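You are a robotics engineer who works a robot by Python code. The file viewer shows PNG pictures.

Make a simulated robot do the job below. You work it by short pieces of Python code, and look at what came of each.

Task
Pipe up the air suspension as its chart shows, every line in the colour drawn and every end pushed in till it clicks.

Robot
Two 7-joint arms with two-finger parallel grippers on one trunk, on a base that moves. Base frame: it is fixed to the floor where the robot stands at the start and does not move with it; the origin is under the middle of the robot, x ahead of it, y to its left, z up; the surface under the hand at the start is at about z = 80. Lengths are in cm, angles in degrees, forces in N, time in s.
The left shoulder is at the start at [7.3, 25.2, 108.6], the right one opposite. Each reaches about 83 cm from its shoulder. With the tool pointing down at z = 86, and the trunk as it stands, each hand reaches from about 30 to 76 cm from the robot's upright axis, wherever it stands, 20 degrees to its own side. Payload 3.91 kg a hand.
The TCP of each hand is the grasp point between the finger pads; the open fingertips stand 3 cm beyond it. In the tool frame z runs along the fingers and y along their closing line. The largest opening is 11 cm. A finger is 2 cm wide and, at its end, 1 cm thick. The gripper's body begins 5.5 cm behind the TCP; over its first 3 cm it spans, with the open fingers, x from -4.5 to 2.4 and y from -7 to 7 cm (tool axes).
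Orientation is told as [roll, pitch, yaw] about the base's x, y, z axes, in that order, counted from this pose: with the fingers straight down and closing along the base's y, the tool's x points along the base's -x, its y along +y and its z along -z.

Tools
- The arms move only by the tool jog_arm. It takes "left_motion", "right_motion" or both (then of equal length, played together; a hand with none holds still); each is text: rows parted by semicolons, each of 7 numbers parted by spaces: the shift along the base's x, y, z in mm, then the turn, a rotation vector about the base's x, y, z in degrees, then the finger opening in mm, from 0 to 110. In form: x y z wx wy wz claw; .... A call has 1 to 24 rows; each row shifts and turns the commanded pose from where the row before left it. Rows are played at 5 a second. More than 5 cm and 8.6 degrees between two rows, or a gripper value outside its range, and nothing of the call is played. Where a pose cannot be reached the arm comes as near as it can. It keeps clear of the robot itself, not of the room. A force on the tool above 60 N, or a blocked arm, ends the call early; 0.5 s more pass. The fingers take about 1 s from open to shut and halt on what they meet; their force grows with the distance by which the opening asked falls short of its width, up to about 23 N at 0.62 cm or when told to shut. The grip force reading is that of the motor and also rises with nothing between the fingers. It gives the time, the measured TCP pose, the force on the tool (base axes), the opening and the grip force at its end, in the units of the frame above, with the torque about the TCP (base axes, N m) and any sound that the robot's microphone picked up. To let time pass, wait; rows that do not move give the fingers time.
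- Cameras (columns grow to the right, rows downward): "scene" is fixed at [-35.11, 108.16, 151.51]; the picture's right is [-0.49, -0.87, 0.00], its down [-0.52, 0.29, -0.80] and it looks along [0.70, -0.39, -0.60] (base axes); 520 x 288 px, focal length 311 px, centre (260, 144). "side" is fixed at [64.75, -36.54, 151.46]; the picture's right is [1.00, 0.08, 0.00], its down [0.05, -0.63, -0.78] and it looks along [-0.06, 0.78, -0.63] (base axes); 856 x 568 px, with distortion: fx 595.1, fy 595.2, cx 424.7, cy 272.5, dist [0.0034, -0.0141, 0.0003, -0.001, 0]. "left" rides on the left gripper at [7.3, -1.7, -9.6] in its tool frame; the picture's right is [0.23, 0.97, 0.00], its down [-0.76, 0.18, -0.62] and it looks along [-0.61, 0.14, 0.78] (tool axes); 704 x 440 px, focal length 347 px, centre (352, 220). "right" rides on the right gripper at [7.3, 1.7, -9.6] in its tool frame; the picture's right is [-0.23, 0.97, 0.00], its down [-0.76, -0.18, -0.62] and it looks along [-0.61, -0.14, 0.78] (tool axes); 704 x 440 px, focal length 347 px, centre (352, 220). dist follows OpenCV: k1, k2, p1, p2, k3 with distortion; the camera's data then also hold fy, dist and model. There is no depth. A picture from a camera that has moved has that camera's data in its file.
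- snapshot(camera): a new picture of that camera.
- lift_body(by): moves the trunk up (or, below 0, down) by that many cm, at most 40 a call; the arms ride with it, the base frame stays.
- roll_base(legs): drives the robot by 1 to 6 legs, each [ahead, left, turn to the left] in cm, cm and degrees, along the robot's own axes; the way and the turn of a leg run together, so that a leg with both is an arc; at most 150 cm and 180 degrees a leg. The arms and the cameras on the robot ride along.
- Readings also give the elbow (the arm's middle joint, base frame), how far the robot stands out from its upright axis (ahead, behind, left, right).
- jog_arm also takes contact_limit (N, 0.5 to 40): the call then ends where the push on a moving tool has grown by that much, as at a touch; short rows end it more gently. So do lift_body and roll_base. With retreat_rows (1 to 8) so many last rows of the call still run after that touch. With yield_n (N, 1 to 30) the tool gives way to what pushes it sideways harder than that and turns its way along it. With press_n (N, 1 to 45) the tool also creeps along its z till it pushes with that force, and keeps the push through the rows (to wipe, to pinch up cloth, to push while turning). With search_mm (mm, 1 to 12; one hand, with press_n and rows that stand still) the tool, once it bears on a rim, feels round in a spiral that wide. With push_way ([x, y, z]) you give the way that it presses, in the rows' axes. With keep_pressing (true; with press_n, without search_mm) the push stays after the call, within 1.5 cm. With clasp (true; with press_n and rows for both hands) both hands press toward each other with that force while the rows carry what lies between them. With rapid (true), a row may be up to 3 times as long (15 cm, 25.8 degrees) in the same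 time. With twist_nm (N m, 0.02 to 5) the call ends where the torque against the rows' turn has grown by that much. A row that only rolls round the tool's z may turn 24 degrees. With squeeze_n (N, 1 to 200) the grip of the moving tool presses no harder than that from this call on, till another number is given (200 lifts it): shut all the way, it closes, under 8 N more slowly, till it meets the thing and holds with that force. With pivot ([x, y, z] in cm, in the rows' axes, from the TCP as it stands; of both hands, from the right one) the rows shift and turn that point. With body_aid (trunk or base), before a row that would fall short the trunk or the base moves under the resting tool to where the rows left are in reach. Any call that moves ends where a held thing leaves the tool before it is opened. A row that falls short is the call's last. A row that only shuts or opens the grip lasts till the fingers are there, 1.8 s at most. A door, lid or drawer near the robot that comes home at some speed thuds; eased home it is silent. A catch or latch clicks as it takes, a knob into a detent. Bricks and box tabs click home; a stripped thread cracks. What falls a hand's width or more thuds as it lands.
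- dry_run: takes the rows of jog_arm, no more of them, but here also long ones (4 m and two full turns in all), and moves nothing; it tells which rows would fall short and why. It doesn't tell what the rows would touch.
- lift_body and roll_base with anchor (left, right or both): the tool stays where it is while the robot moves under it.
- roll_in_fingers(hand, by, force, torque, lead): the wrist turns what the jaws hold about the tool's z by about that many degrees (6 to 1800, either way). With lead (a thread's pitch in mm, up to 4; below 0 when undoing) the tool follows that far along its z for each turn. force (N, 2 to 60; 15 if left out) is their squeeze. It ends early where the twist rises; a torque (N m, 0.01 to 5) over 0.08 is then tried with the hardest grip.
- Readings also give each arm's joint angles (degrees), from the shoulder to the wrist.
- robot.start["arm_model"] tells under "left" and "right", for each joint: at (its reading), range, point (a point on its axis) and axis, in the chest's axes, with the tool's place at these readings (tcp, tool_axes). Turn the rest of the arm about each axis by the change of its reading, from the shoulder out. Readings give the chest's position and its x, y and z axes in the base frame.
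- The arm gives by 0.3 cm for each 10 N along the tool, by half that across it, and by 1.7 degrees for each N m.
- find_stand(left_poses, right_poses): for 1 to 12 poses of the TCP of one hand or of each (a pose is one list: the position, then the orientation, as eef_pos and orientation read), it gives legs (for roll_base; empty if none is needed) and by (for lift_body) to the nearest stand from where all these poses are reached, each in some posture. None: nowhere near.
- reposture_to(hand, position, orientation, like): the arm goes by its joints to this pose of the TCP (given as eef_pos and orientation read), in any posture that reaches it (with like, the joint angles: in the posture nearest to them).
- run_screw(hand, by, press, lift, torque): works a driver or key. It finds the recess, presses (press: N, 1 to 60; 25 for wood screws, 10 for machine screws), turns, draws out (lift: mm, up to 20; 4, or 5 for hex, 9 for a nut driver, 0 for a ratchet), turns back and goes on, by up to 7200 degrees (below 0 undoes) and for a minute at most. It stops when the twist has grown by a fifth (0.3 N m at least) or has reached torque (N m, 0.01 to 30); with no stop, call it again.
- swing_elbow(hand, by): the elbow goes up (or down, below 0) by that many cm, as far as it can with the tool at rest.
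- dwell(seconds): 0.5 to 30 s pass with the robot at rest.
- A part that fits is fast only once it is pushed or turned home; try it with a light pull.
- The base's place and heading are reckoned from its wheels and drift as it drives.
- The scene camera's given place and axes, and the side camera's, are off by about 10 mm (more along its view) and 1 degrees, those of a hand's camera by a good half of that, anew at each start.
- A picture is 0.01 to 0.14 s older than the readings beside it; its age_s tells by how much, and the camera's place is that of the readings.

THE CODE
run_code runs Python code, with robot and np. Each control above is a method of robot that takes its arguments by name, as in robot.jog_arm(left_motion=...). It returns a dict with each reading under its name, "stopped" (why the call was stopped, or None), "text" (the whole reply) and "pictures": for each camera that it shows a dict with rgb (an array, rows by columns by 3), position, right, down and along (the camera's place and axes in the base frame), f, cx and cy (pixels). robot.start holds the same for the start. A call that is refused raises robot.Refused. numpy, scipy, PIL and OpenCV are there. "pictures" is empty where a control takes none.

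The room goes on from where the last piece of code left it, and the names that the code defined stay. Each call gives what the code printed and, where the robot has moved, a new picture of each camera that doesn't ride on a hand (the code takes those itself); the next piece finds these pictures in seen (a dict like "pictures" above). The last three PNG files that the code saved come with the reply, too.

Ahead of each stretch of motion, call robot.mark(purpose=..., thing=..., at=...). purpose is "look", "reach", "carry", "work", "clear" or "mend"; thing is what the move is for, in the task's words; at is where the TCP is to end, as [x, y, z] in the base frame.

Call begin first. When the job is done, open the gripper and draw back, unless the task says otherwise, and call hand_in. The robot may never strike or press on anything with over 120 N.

Request:
begin()

```text
The code runs in /workdir/runs/start0.
time: 0.0
left_eef_pos: [33.5, 49.6, 106.81]
left_orientation: [0.0, 0.0, 0.0]
left_wrist_force: [0.1, -0.3, 0.3]
left_wrist_torque: [0.0, 0.02, 0.03]
left_gripper_width: 11.03
left_grasp_force: 0.0
left_joint angles: [59.3, 114.2, -13.8, 114.6, 116.4, -95.7, 17.0]
left_elbow: [3.75, 55.87, 121.16]
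right_eef_pos: [43.22, 1.39, 110.73]
right_orientation: [0.1, 0.0, -0.1]
right_wrist_force: [0.0, 0.5, 0.1]
right_wrist_torque: [-0.02, 0.01, 0.04]
right_gripper_width: 11.0
right_grasp_force: 0.0
right_joint angles: [138.2, 8.7, -73.7, 90.4, -71.7, 108.0, -92.9]
right_elbow: [38.95, -27.5, 119.18]
trunk travel left (down, up): [-35.0, 16.4]
robot x, y, heading: [-0.23, 0.08, 0.2]
stands out: [48.3, 30.6, 63.2, 33.9]
chest position: [5.62, 0.12, 109.59]
chest axes: [[0.8595, 0.0, -0.5112], [0.0, 1.0, 0.0], [0.5112, 0.0, 0.8595]]
at 0 s; pictures: scene, side
```

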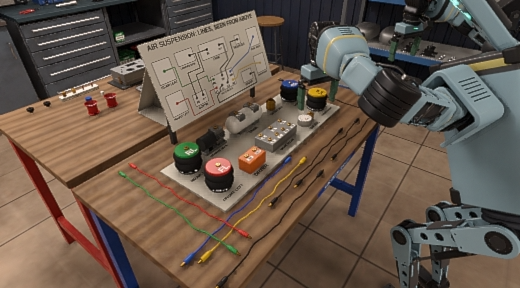

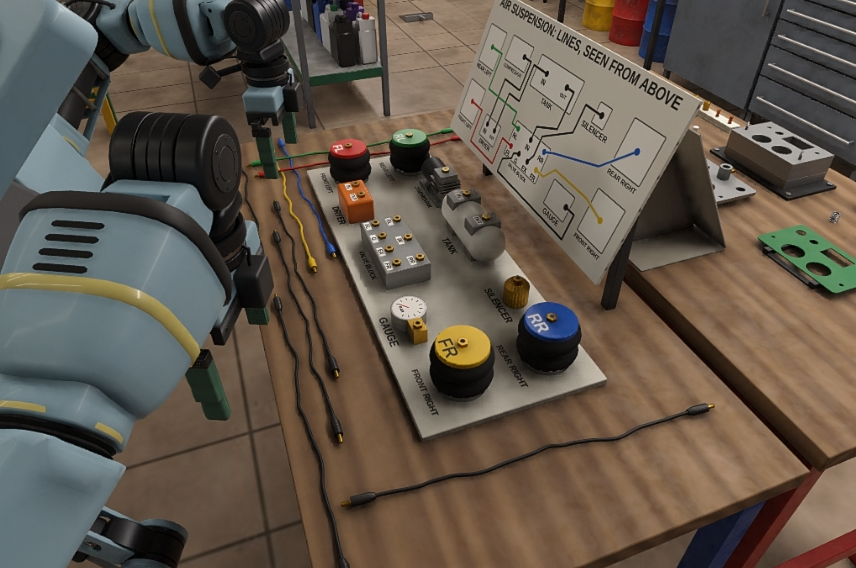

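```python
from PIL import Image
import os
print(robot.start.keys())
print(robot.start['arm_model'])
P={}
for c in ['scene','side','left','right']:
    r=robot.snapshot(camera=c)
    print(r.keys(), r['text'])
    p=r['pictures'][c]; P[c]=p
    print({k:v for k,v in p.items() if k!='rgb'})
def save(img,name,s=1,box=None):
    im=Image.fromarray(np.asarray(img).astype(np.uint8))
    if box: im=im.crop(box)
    if s!=1: im=im.resize((int(im.width*s),int(im.height*s)),Image.LANCZOS)
    im.save(name)
save(P['left']['rgb'],'l.png',2)
save(P['right']['rgb'],'r.png',2)
save(P['side']['rgb'],'s.png',4,(430,0,730,300))
```

```text
dict_keys(['stopped', 'text', 'time', 'left_eef_pos', 'left_orientation', 'left_wrist_force', 'left_wrist_torque', 'left_gripper_width', 'left_grasp_force', 'left_joint angles', 'left_elbow', 'right_eef_pos', 'right_orientation', 'right_wrist_force', 'right_wrist_torque', 'right_gripper_width', 'right_grasp_force', 'right_joint angles', 'right_elbow', 'trunk travel left (down, up)', 'robot x, y, heading', 'stands out', 'chest position', 'chest axes', 'pictures', 'arm_model'])
{'left': {'at': [59.3, 114.24, -13.75, 114.55, 116.35, -95.68, 16.99], 'range': [[-66.0, 170.0], [-23.0, 147.0], [-147.0, 147.0], [2.0, 144.0], [-164.0, 164.0], [-115.0, 115.0], [-172.0, 172.0]], 'point': [[2.0, 18.2, 0.0], [2.0, 25.2, 0.0], [-1.52, 34.3, 2.09], [-7.7, 55.84, 9.15], [-0.27, 55.6, 16.25], [15.76, 49.54, 28.19], [18.57, 49.54, 23.47]], 'axis': [[0.0, -1.0, 0.0], [0.5106, 0.0, 0.8598], [0.353, -0.9118, -0.2096], [0.6402, 0.3988, -0.6566], [-0.7673, 0.2901, -0.5719], [-0.2504, -0.9566, -0.1492], [-0.5115, -0.0001, 0.8593]], 'slides': [False, False, False, False, False, False, False], 'tcp': [25.48, 49.54, 11.87], 'tool_axes': [[-0.8593, -0.0008, -0.5115], [-0.0008, 1.0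, -0.0003], [0.5115, 0.0001, -0.8593]]}, 'right': {'at': [138.19, 8.74, -73.69, 90.43, -71.73, 108.0, -92.87], 'range': [[-66.0, 170.0], [-23.0, 147.0], [-147.0, 147.0], [2.0, 144.0], [-164.0, 164.0], [-115.0, 115.0], [-172.0, 172.0]], 'point': [[2.0, -18.2, 0.0], [2.0, -25.2, 0.0], [8.58, -26.72, 7.35], [23.6, -27.41, 25.4], [24.42, -18.51, 30.47], [21.97, 1.33, 36.54], [24.79, 1.33, 31.81]], 'axis': [[0.0, -1.0, 0.0], [0.7453, 0.0, -0.6667], [0.659, -0.1519, 0.7366], [-0.7437, -0.2776, 0.6081], [-0.1171, 0.9497, 0.2904], [-0.8581, 0.0504, -0.511], [0.5117, 0.0004, -0.8592]], 'slides': [False, False, False, False, False, False, False], 'tcp': [31.69, 1.34, 20.22], 'tool_axes': [[-0.8592, 0.0004, -0.5117], [0.0001, 1.0, 0.0005], [0.5117, 0.0004, -0.8592]]}}
dict_keys(['stopped', 'text', 'taken', 'pictures']) taken
{'position': array([-35.11, 108.16, 151.51]), 'right': array([-0.4864, -0.8737,  0.    ]), 'down': array([-0.5209,  0.29  , -0.8028]), 'along': array([ 0.7015, -0.3905, -0.5962]), 'f': 311.3, 'cx': 260.0, 'cy': 144.0, 'age_s': 0.044}
dict_keys(['stopped', 'text', 'taken', 'pictures']) taken
{'position': array([ 64.75, -36.54, 151.46]), 'right': array([0.9969, 0.0784, 0.    ]), 'down': array([ 0.0493, -0.6268, -0.7776]), 'along': array([-0.061 ,  0.7752, -0.6287]), 'f': 595.1, 'cx': 424.7, 'cy': 272.5, 'fy': 595.2, 'dist': array([ 0.0034, -0.0141,  0.0003, -0.001 ,  0.    ]), 'model': 'radial', 'age_s': 0.036}
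dict_keys(['stopped', 'text', 'taken', 'pictures']) taken
{'position': array([ 26.34,  47.85, 116.25]), 'right': array([-2.276e-01,  9.738e-01, -9.000e-04]), 'down': array([0.7602, 0.1784, 0.6247]), 'along': array([ 0.6085,  0.1415, -0.7809]), 'f': 346.7, 'cx': 352.0, 'cy': 220.0, 'age_s': 0.042}
dict_keys(['stopped', 'text', 'taken', 'pictures']) taken
{'position': array([ 35.99,   3.02, 120.27]), 'right': array([0.229 , 0.9735, 0.001 ]), 'down': array([ 0.7616, -0.1798,  0.6226]), 'along': array([ 0.6062, -0.1417, -0.7825]), 'f': 346.7, 'cx': 352.0, 'cy': 220.0, 'age_s': 0.051}
at 0 s; pictures: l.png, r.png, s.png
```

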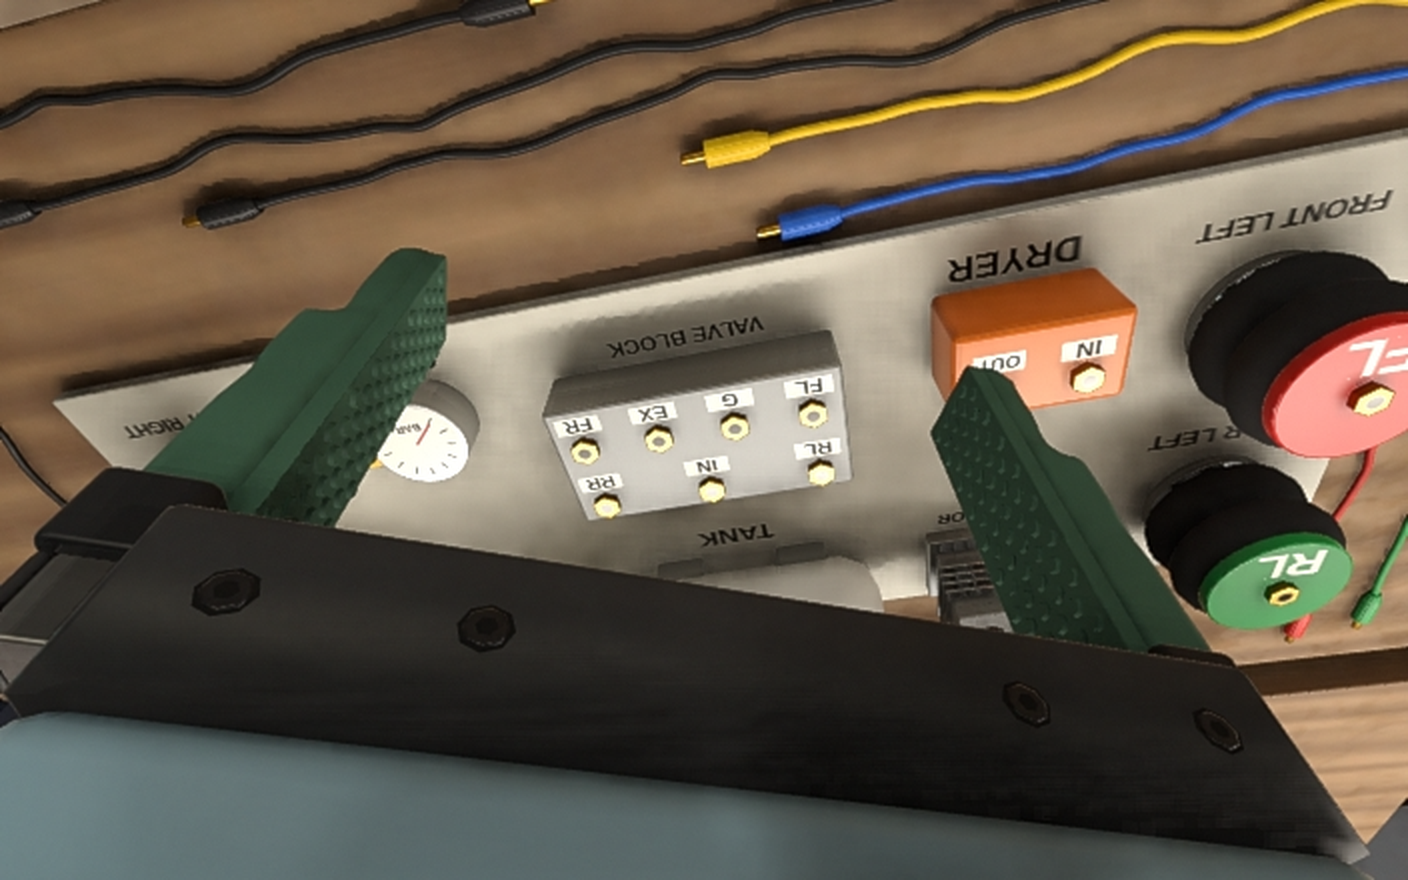

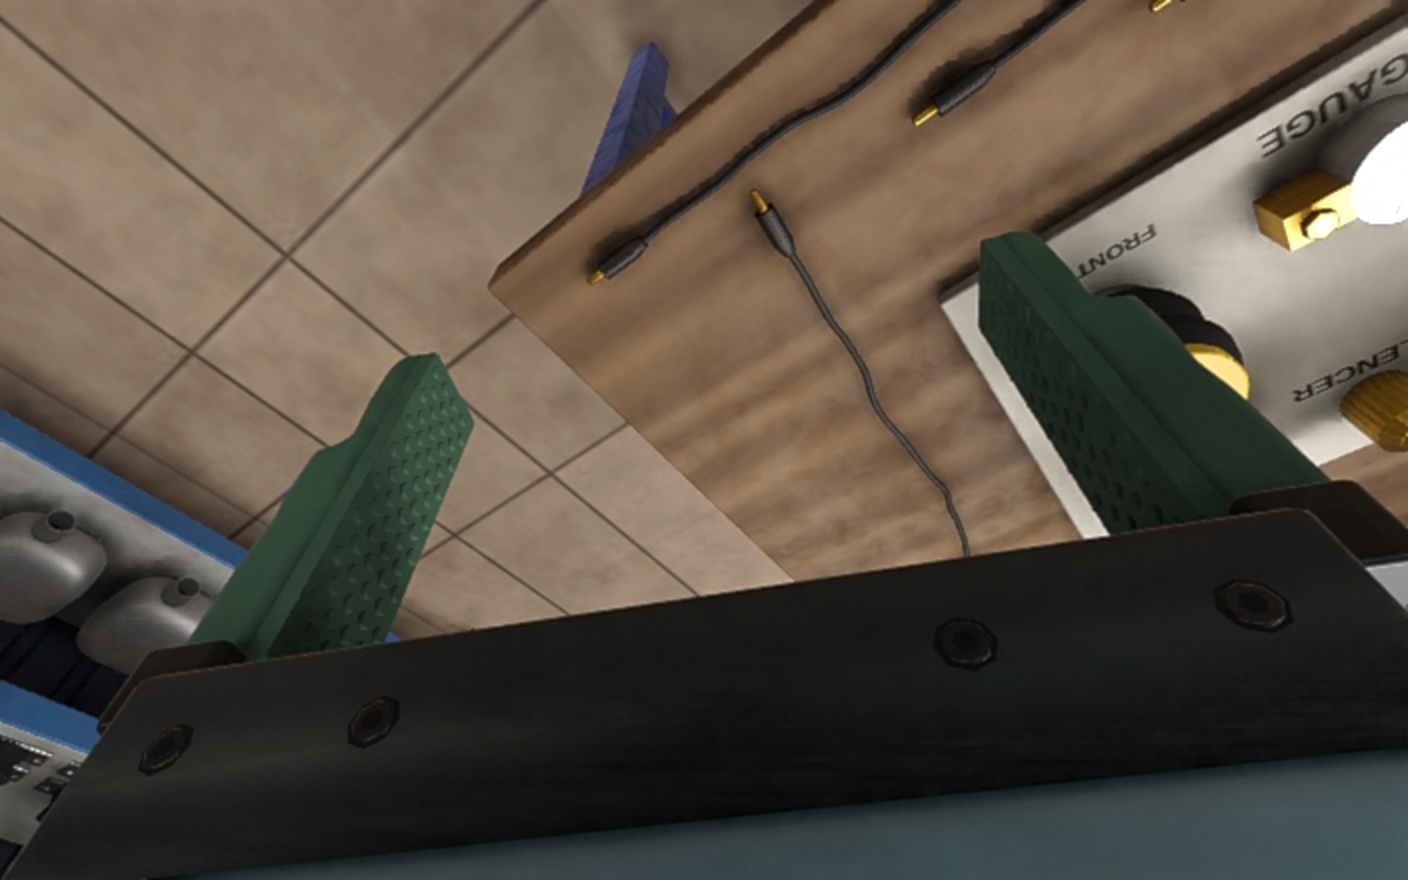

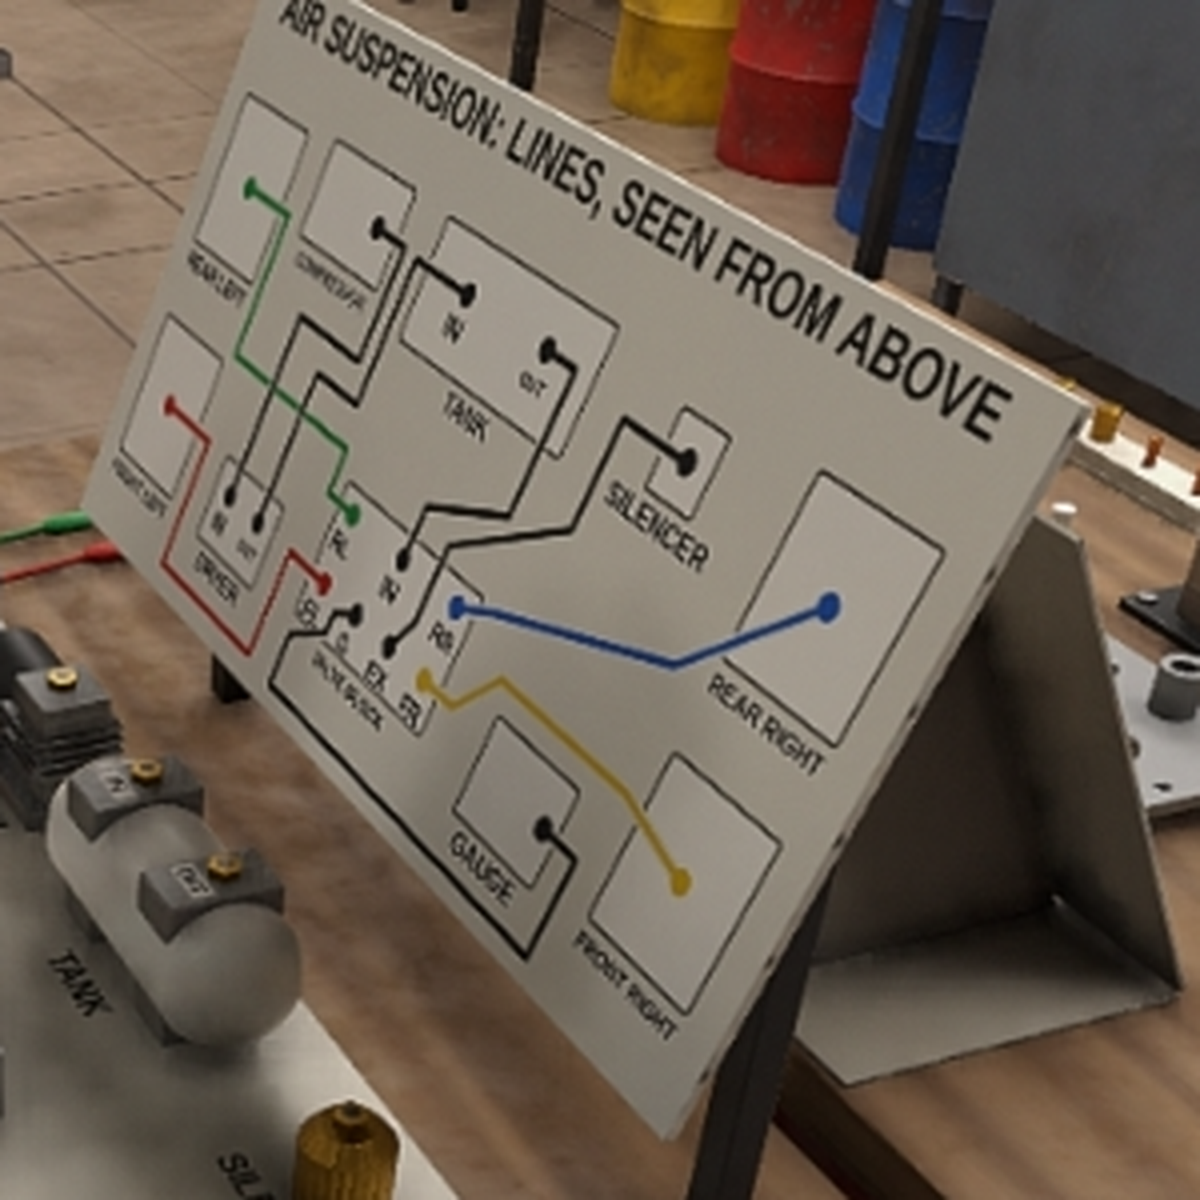

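```python
save(P['scene']['rgb'],'a.png',4,(60,0,400,288))
save(P['side']['rgb'],'b.png',4,(220,110,520,350))
save(P['side']['rgb'],'c.png',3,(230,260,740,568))
```

```text
at 0 s; pictures: a.png, b.png, c.png
```

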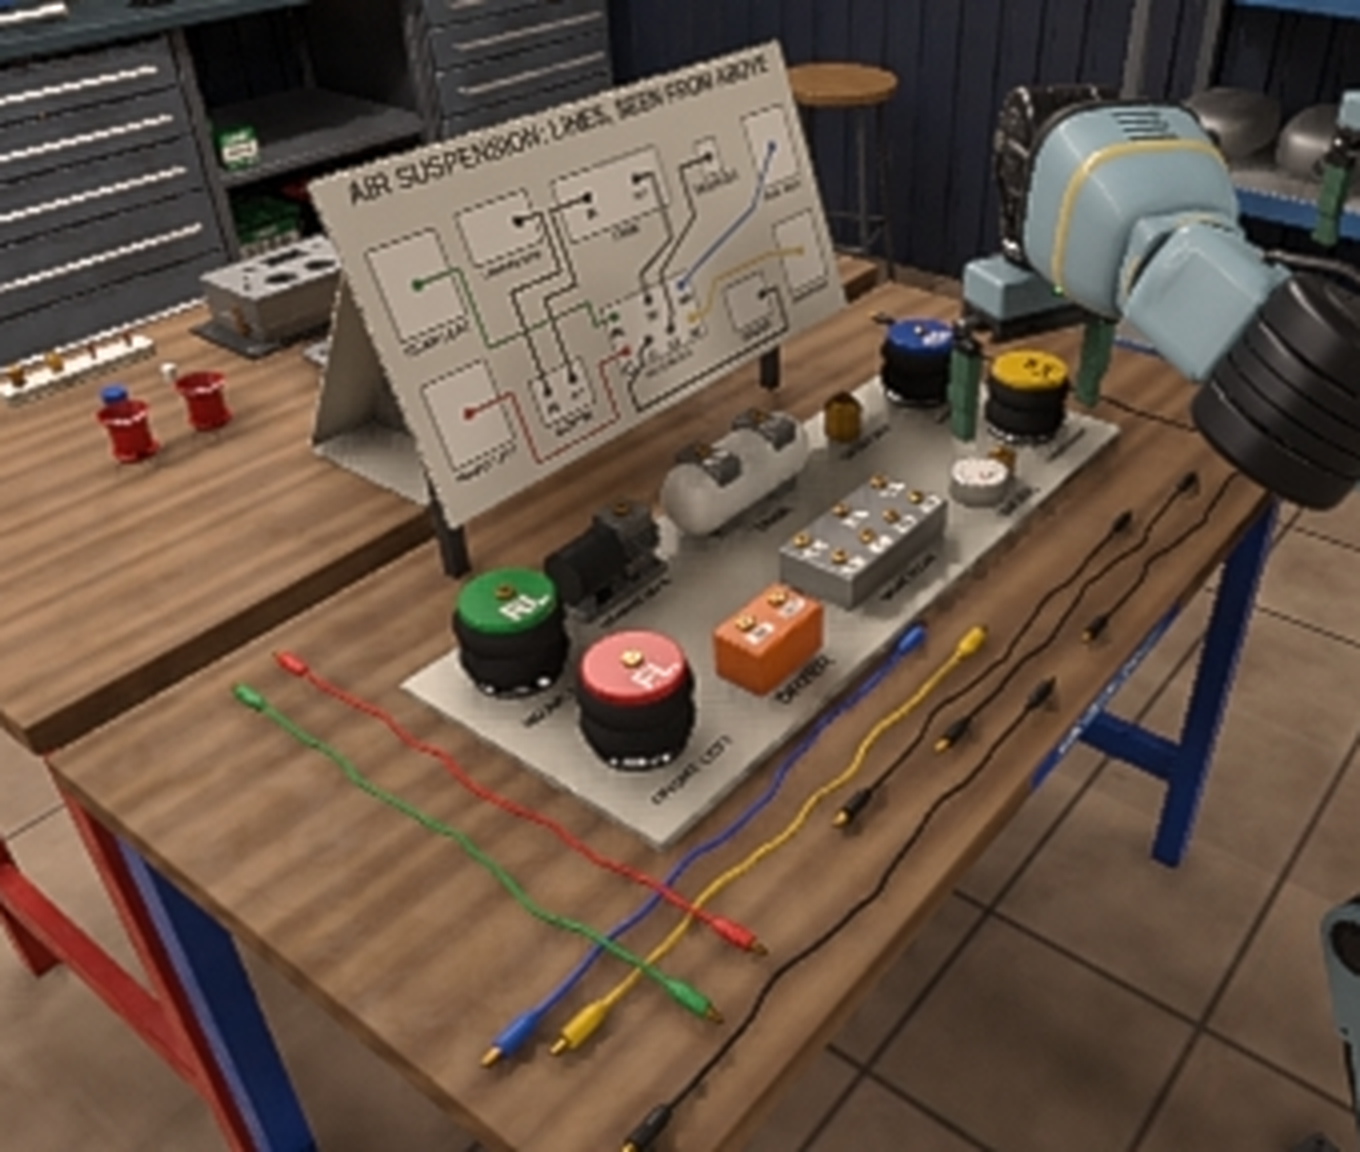

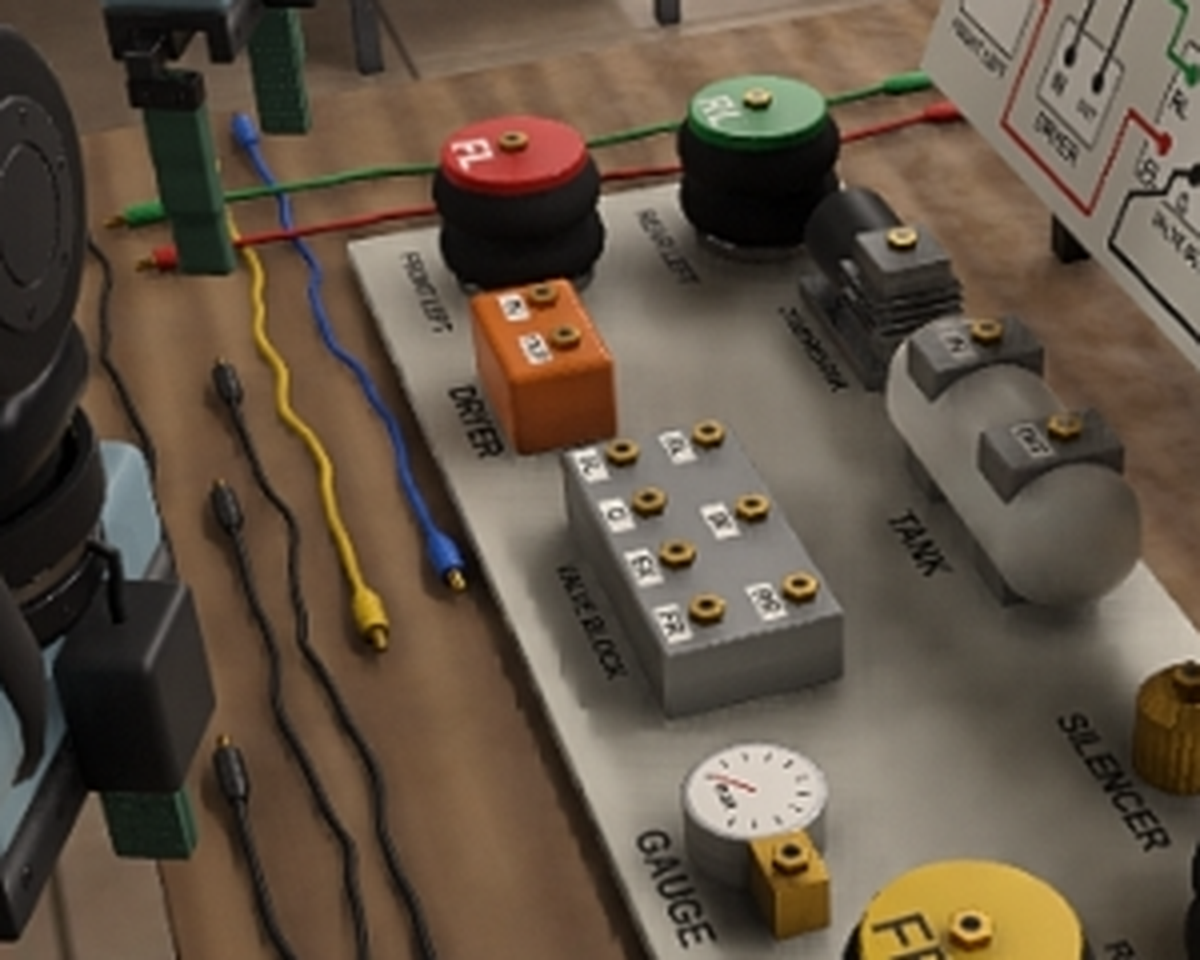

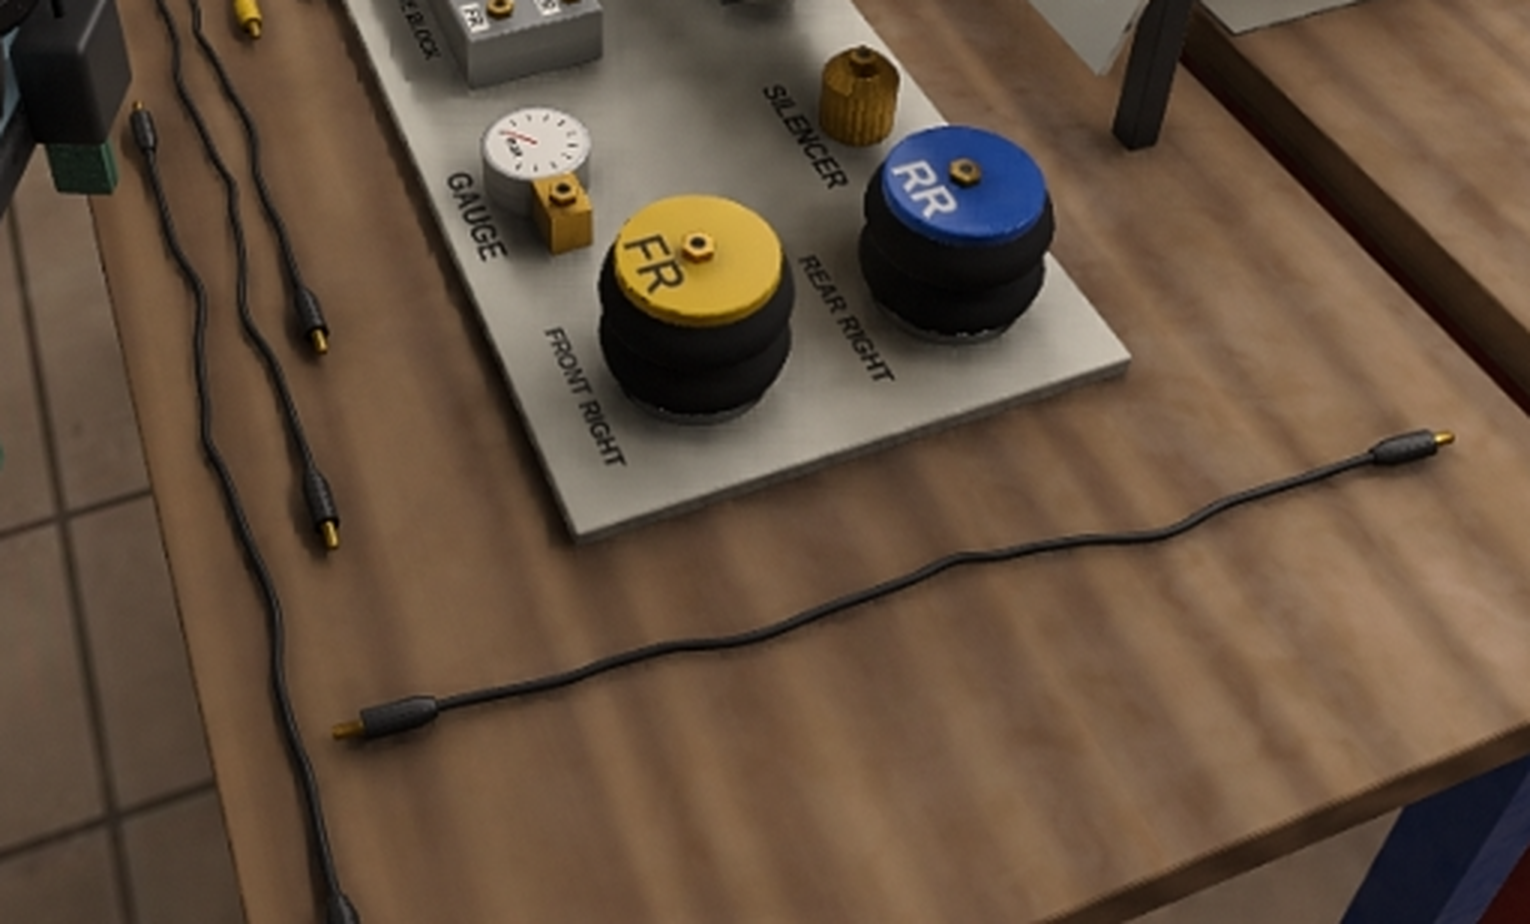

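```python
import cv2
from scipy.spatial.transform import Rotation as Rot
from scipy.optimize import least_squares
np.set_printoptions(precision=2,suppress=True,linewidth=150)
def camR(p):
    M=np.array([p['right'],p['down'],p['along']]).T
    u,_,vt=np.linalg.svd(M); return u@vt
def proj(p,X):
    X=np.atleast_2d(X); q=(X-p['position'])@camR(p)
    x=q[:,0]/q[:,2]; y=q[:,1]/q[:,2]
    if 'dist' in p:
        k1,k2,p1,p2,k3=p['dist']; r2=x*x+y*y; f=1+k1*r2+k2*r2*r2+k3*r2**3
        x,y=x*f+2*p1*x*y+p2*(r2+2*x*x), y*f+p1*(r2+2*y*y)+2*p2*x*y
    return np.c_[p['f']*x+p['cx'],p.get('fy',p['f'])*y+p['cy']]
def ray(p,uv):
    x=(uv[0]-p['cx'])/p['f']; y=(uv[1]-p['cy'])/p.get('fy',p['f'])
    if 'dist' in p:
        k1,k2,p1,p2,k3=p['dist']; x0,y0=x,y
        for _ in range(8):
            r2=x*x+y*y; f=1+k1*r2+k2*r2*r2
            x,y=(x0-2*p1*x*y-p2*(r2+2*x*x))/f,(y0-p1*(r2+2*y*y)-2*p2*x*y)/f
    d=camR(p)@np.array([x,y,1.]); return d/np.linalg.norm(d)
def onz(p,uv,z):
    d=ray(p,uv); return p['position']+d*(z-p['position'][2])/d[2]
def tri(obs):
    A=np.zeros((3,3));b=np.zeros(3)
    for p,uv in obs:
        d=ray(p,uv);M=np.eye(3)-np.outer(d,d);A+=M;b+=M@p['position']
    return np.linalg.solve(A,b)
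B=lambda u,v:(220+u/4,110+v/4)
C=lambda u,v:(230+u/3,260+v/3)
A_=lambda u,v:(60+u/4,v/4)
H=lambda u,v:(u/2,v/2)
O={'FL':{'side':B(513,140),'scene':A_(632,657),'left':H(1375,400)},
'RL':{'side':B(757,97),'scene':A_(505,591),'left':H(1283,596)},
'dIN':{'side':B(542,293),'scene':A_(746,622),'left':H(1088,379)},
'dOUT':{'side':B(565,335),'scene':A_(778,594)},
'comp':{'side':B(902,236),'scene':A_(623,509)},
'tIN':{'side':B(986,329),'scene':A_(703,451)},
'tOUT':{'side':B(1065,424),'scene':A_(762,415)},
'vFL':{'side':B(622,450),'scene':A_(839,555),'left':H(813,415)},
'vG':{'side':B(649,499),'scene':A_(866,535),'left':H(734,428)},
'vEX':{'side':B(677,551),'scene':A_(891,515),'left':H(658,440)},
'vFR':{'side':B(706,606),'scene':A_(916,496),'left':H(584,453)},
'vRL':{'side':B(708,432),'scene':A_(802,539),'left':H(821,474)},
'vIN':{'side':B(752,505),'scene':A_(841,510),'left':H(711,491)},
'vRR':{'side':B(800,585),'scene':A_(879,481),'left':H(606,507)},
'gauge':{'side':B(790,851),'scene':A_(1002,453),'right':H(1322,224)},
'FR':{'side':B(970,927),'scene':A_(1027,362)},
'sil':{'side':C(864,55),'scene':A_(843,395)},
'RR':{'side':C(964,170),'scene':A_(918,328)},
'blueR':{'side':B(459,588),'scene':A_(925,624),'left':H(757,234)},
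'yelR':{'side':B(382,648),'scene':A_(985,625),'left':H(681,160)},
'k1R':{'side':C(322,351),'scene':A_(1132,511),'left':H(184,222),'right':H(1153,9)},
'k2R':{'side':C(334,548),'scene':A_(1196,471),'right':H(916,124)},
'k1L':{'side':B(221,358),'scene':A_(837,824)},
'k2L':{'side':B(219,479),'scene':A_(936,749)},
'k3L':{'side':B(223,737),'scene':A_(1085,641),'left':H(550,1)},
'k5N':{'side':C(333,733),'right':H(755,191)},
'grnN':{'side':B(106,223),'scene':A_(721,1020)},
'redN':{'side':B(136,266),'scene':A_(767,952)},
'bFR':{'side':C(577,537),'scene':A_(1119,428),'left':H(53,398),'right':H(941,303)},
'bFL':{'side':B(347,242),'scene':A_(662,845)},
}
for k,o in O.items():
    X=tri([(P[c],uv) for c,uv in o.items()])
    print(k,X,{c:np.round(proj(P[c],X)[0]-uv,1).tolist() for c,uv in o.items()})
```

```text
FL [37.5  83.74 88.79] {'side': [-2.2, 3.4], 'scene': [-2.5, -2.9], 'left': [2.1, -3.6]}
RL [50.73 89.66 89.  ] {'side': [-2.2, 3.5], 'scene': [-2.3, -3.4], 'left': [0.7, -4.0]}
dIN [40.89 72.13 85.7 ] {'side': [-2.3, 4.2], 'scene': [-2.5, -3.3], 'left': [3.3, -5.0]}
dOUT [42.43 68.19 85.72] {'side': [-4.0, 3.7], 'scene': [-2.4, -2.1]}
comp [59.43 75.7  87.68] {'side': [-4.5, 5.4], 'scene': [-2.6, -3.0]}
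tIN [64.1  65.13 88.52] {'side': [-5.0, 5.8], 'scene': [-2.5, -2.9]}
tOUT [67.88 56.63 88.56] {'side': [-6.0, 6.7], 'scene': [-2.7, -3.0]}
vFL [46.96 59.27 84.66] {'side': [-2.7, 4.5], 'scene': [-2.3, -3.4], 'left': [3.1, -5.6]}
vG [48.79 55.22 84.61] {'side': [-3.0, 4.8], 'scene': [-2.3, -3.7], 'left': [3.4, -6.2]}
vEX [50.62 51.2  84.6 ] {'side': [-3.2, 4.9], 'scene': [-2.2, -3.7], 'left': [3.6, -6.2]}
vFR [52.41 47.15 84.63] {'side': [-3.5, 4.9], 'scene': [-2.3, -3.9], 'left': [3.6, -7.0]}
vRL [50.96 61.05 84.73] {'side': [-2.9, 4.4], 'scene': [-2.3, -3.6], 'left': [2.4, -5.5]}
vIN [53.75 55.05 84.66] {'side': [-3.1, 4.8], 'scene': [-2.2, -3.8], 'left': [3.1, -6.0]}
vRR [56.49 48.97 84.69] {'side': [-3.7, 4.8], 'scene': [-2.2, -3.7], 'left': [2.9, -6.1]}
gauge [57.27 33.1  82.76] {'side': [-4.9, 7.1], 'scene': [-2.9, -3.1], 'right': [2.3, -6.6]}
FR [64.46 24.68 87.87] {'side': [-7.1, 6.1], 'scene': [-2.4, -1.9]}
sil [73.55 43.41 84.72] {'side': [-6.8, 6.9], 'scene': [-2.5, -2.7]}
RR [77.82 30.53 88.13] {'side': [-7.1, 7.2], 'scene': [-2.2, -2.4]}
blueR [39.43 54.26 79.53] {'side': [-2.2, 4.2], 'scene': [-2.2, -3.1], 'left': [3.9, -6.4]}
yelR [36.61 49.44 79.44] {'side': [-2.4, 4.3], 'scene': [-2.3, -2.9], 'left': [4.1, -6.7]}
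k1R [45.65 24.07 79.26] {'side': [-3.6, 5.1], 'scene': [-2.7, -3.6], 'left': [4.0, -8.8], 'right': [0.2, -2.2]}
k2R [48.23 12.47 78.6 ] {'side': [-5.3, 6.3], 'scene': [-2.8, -2.0], 'right': [1.2, -6.1]}
k1L [21.44 74.43 79.63] {'side': [-4.0, 2.6], 'scene': [-2.9, -1.9]}
k2L [24.51 63.12 79.47] {'side': [-4.0, 2.4], 'scene': [-2.5, -1.5]}
k3L [30.85 42.45 79.23] {'side': [-2.3, 5.6], 'scene': [-2.7, -3.8], 'left': [6.8, -12.4]}
k5N [50.44  3.12 79.76] {'side': [-3.0, 2.6], 'right': [3.3, 2.5]}
grnN [10.25 89.6  79.53] {'side': [-2.7, 1.7], 'scene': [-2.5, -1.7]}
redN [13.6  84.51 79.52] {'side': [-3.2, 2.0], 'scene': [-2.7, -1.8]}
bFR [59.89 13.45 79.42] {'side': [-4.2, 6.1], 'scene': [-2.1, -3.5], 'left': [3.8, -7.5], 'right': [1.6, -1.7]}
bFL [25.77 87.07 80.03] {'side': [-3.4, 2.7], 'scene': [-2.7, -2.2]}
at 0 s; pictures: none, as the robot has not moved
```

```python
def adj(p,d):
    q=dict(p); R=Rot.from_rotvec(np.radians(d[3:])).as_matrix()@camR(p)
    q['position']=p['position']+d[:3]; q['right'],q['down'],q['along']=R.T; return q
cams=['scene','side','left','right']; keys=list(O)
X0=np.array([tri([(P[c],uv) for c,uv in O[k].items()]) for k in keys])
groups=[['FL','RL','FR','RR'],['vFL','vG','vEX','vFR','vRL','vIN','vRR'],['tIN','tOUT'],['dIN','dOUT'],['blueR','yelR','k1R','k2R','k1L','k2L','k3L','k5N','grnN','redN'],['bFR','bFL']]
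def res(x):
    D=x[:24].reshape(4,6);X=x[24:].reshape(-1,3);r=[]
    for i,c in enumerate(cams):
        q=adj(P[c],D[i]); s=(1,1) if i<2 else (.45,.5)
        r+=list(D[i,:3]/s[0])+list(D[i,3:]/s[1])
        ii=[j for j,k in enumerate(keys) if c in O[k]]
        r+=list(((proj(q,X[ii])-np.array([O[keys[j]][c] for j in ii]))/0.5).ravel())
    for g in groups:
        z=np.array([X[keys.index(k),2] for k in g]); r+=list((z-z.mean())/0.1)
    return np.array(r)
s=least_squares(res,np.r_[np.zeros(24),X0.ravel()],loss='soft_l1')
D=s.x[:24].reshape(4,6);X=dict(zip(keys,s.x[24:].reshape(-1,3)))
print(D,np.sqrt(np.mean(s.fun**2)))
Q={c:adj(P[c],D[i]) for i,c in enumerate(cams)}
v=X['FL']+X['RL']-X['FR']-X['RR']; th=np.degrees(np.arctan2(-v[0],v[1])); print(th)
RT=Rot.from_euler('z',th,degrees=True).as_matrix()
for k in keys: print(k,X[k],X[k]@RT)
def ortho(p,z,U=(30,115),V=(-45,115),s=9):
    uu,vv=np.meshgrid(np.arange(U[1],U[0],-1/s),np.arange(V[1],V[0],-1/s),indexing='ij')
    W=np.c_[uu.ravel(),vv.ravel(),np.full(uu.size,z)]@RT.T
    m=proj(p,W).reshape(*uu.shape,2).astype(np.float32)-0.5
    im=cv2.remap(p['rgb'],m[...,0],m[...,1],cv2.INTER_CUBIC)
    for u in range(int(np.ceil(U[0]/10))*10,int(U[1])+1,10):
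        y=int((U[1]-u)*s); cv2.line(im,(0,y),(12,y),(255,255,0),1); cv2.putText(im,str(u),(14,y+4),0,.45,(255,255,0))
    for v_ in range(int(np.ceil(V[0]/10))*10,int(V[1])+1,10):
        x=int((V[1]-v_)*s); cv2.line(im,(x,0),(x,12),(255,255,0),1); cv2.putText(im,str(v_),(x-10,26),0,.45,(255,255,0))
    return im
zt=X['k1R'][2]
save(ortho(Q['scene'],zt),'a.png');save(ortho(Q['side'],zt),'b.png')
```

```text
[[ 0.29  0.1  -0.44 -0.62 -0.83  0.26]
 [-0.02  0.   -1.17 -0.03  0.62 -0.08]
 [-0.15  0.19  0.12 -0.4   0.54 -0.44]
 [ 0.09 -0.21  0.12  0.02 -0.2   0.48]] 0.4898195229249383
24.573455348079705
FL [37.59 83.19 89.04] [68.78 60.02 89.04]
RL [50.84 89.16 89.1 ] [83.31 59.94 89.1 ]
dIN [40.99 71.55 86.11] [67.03 48.03 86.11]
dOUT [42.96 67.39 86.17] [67.09 43.42 86.17]
comp [59.83 75.04 88.16] [85.62 43.36 88.16]
tIN [64.49 64.4  89.13] [85.43 31.75 89.13]
tOUT [68.31 56.03 89.19] [85.42 22.55 89.19]
vFL [47.04 58.79 85.07] [67.23 33.9  85.07]
vG [48.9  54.73 85.07] [67.23 29.43 85.07]
vEX [50.73 50.7  85.06] [67.22 25.01 85.06]
vFR [52.58 46.66 85.1 ] [67.22 20.57 85.1 ]
vRL [51.06 60.6  85.08] [71.63 33.88 85.08]
vIN [53.85 54.55 85.08] [71.65 27.21 85.08]
vRR [56.62 48.49 85.09] [71.66 20.56 85.09]
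gauge [57.51 32.41 83.8 ] [65.78  5.56 83.8 ]
FR [64.86 23.65 89.05] [68.82 -5.46 89.05]
sil [73.86 42.65 85.63] [84.91  8.07 85.63]
RR [77.96 29.73 89.07] [83.27 -5.38 89.07]
blueR [39.53 53.76 80.08] [58.31 32.46 80.08]
yelR [36.7  49.   80.04] [53.76 29.3  80.04]
k1R [45.76 23.65 80.03] [51.45  2.48 80.03]
k2R [48.61 11.91 80.04] [49.16 -9.38 80.04]
k1L [22.13 73.58 80.08] [50.73 57.71 80.08]
k2L [25.24 62.17 80.06] [48.81 46.04 80.06]
k3L [31.25 41.97 80.13] [45.87 25.17 80.13]
k5N [50.27  2.74 80.05] [ 46.86 -18.42  80.05]
grnN [10.84 88.75 80.  ] [46.77 76.2  80.  ]
redN [14.23 83.64 80.  ] [47.72 70.15 80.  ]
bFR [59.8  13.05 80.33] [ 59.81 -13.    80.33]
bFL [26.32 86.27 80.39] [59.82 67.51 80.39]
at 0 s; pictures: a.png, b.png
```

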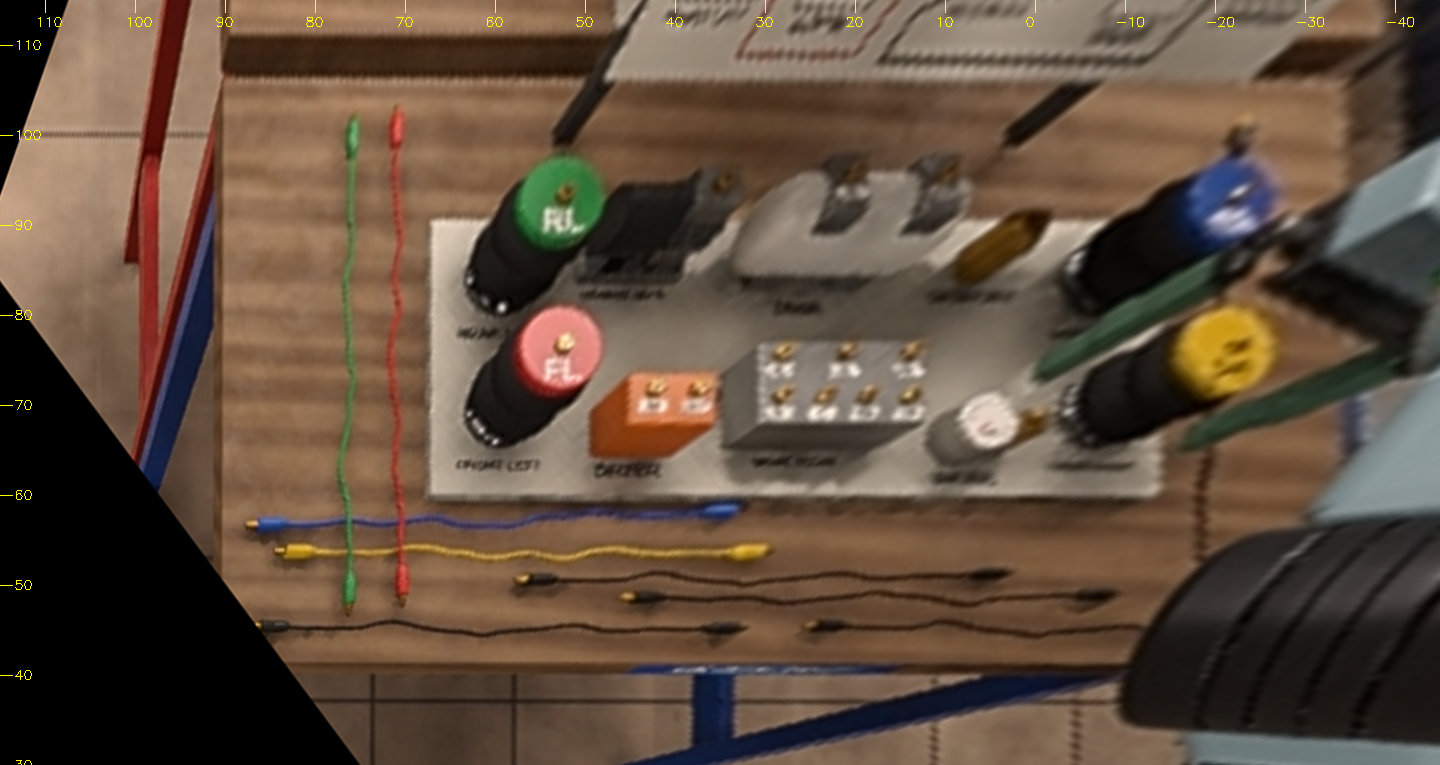

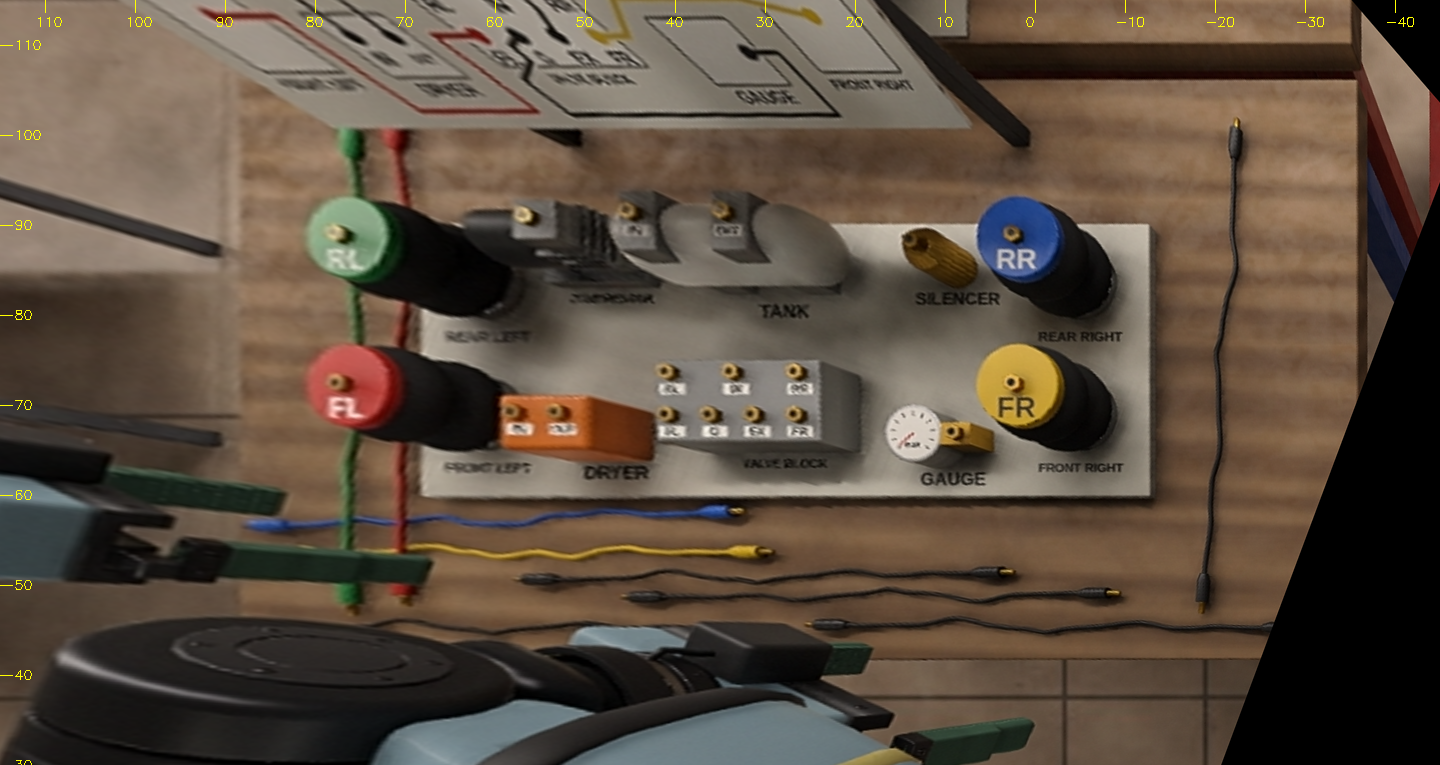

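```python
im=cv2.resize(P['scene']['rgb'],None,fx=3,fy=3,interpolation=cv2.INTER_CUBIC)
for z in [0,20,40,60,80,100]:
    pts=proj(Q['scene'],np.array([[x,0,z] for x in range(-10,41,10)]))*3
    for x,p in zip(range(-10,41,10),pts):
        cv2.circle(im,tuple(p.astype(int)),3,(255,255,0),-1); cv2.putText(im,f'{x},{z}',tuple(p.astype(int)+4),0,.4,(255,255,0))
save(im,'a.png')
AM=robot.start['arm_model']
def fk(h,q):
    m=AM[h]; R=np.eye(3); t=np.zeros(3); pts=[];axs=[]
    for i in range(7):
        p=np.array(m['point'][i]);a=np.array(m['axis'][i]);a=a/np.linalg.norm(a)
        pw=R@p+t; aw=R@a; pts.append(pw);axs.append(aw)
        ang=np.radians(q[i]-m['at'][i]);K=np.array([[0,-a[2],a[1]],[a[2],0,-a[0]],[-a[1],a[0],0]])
        Ri=np.eye(3)+np.sin(ang)*K+(1-np.cos(ang))*K@K
        t=t+R@(p-Ri@p);R=R@Ri
    return R@np.array(m['tcp'])+t,R@np.array(m['tool_axes']).T,np.array(pts),np.array(axs)
st=robot.start
CH=(np.array(st['chest position']),np.array(st['chest axes']).T)
for h in ['left','right']:
    p,R,pts,_=fk(h,st[h+'_joint angles']); print(CH[0]+CH[1]@p,CH[1]@R,CH[0]+pts@CH[1].T,sep='\n')
```

```text
[ 33.57  49.62 106.72]
[[-1. -0. -0.]
 [-0.  1. -0.]
 [ 0. -0. -1.]]
[[  7.34  18.32 108.57]
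 [  7.34  25.32 108.57]
 [  5.39  34.42 112.16]
 [  3.69  55.97 121.37]
 [ 13.71  55.72 123.66]
 [ 33.59  49.65 125.71]
 [ 33.58  49.64 120.22]]
[ 43.18   1.48 110.77]
[[-1. -0.  0.]
 [-0.  1.  0.]
 [-0.  0. -1.]]
[[  7.34 -18.08 108.57]
 [  7.34 -25.08 108.57]
 [ 16.75 -26.59 111.52]
 [ 38.89 -27.27 119.36]
 [ 42.18 -18.37 123.3 ]
 [ 43.18   1.48 129.76]
 [ 43.18   1.48 124.26]]
at 0 s; pictures: a.png
```

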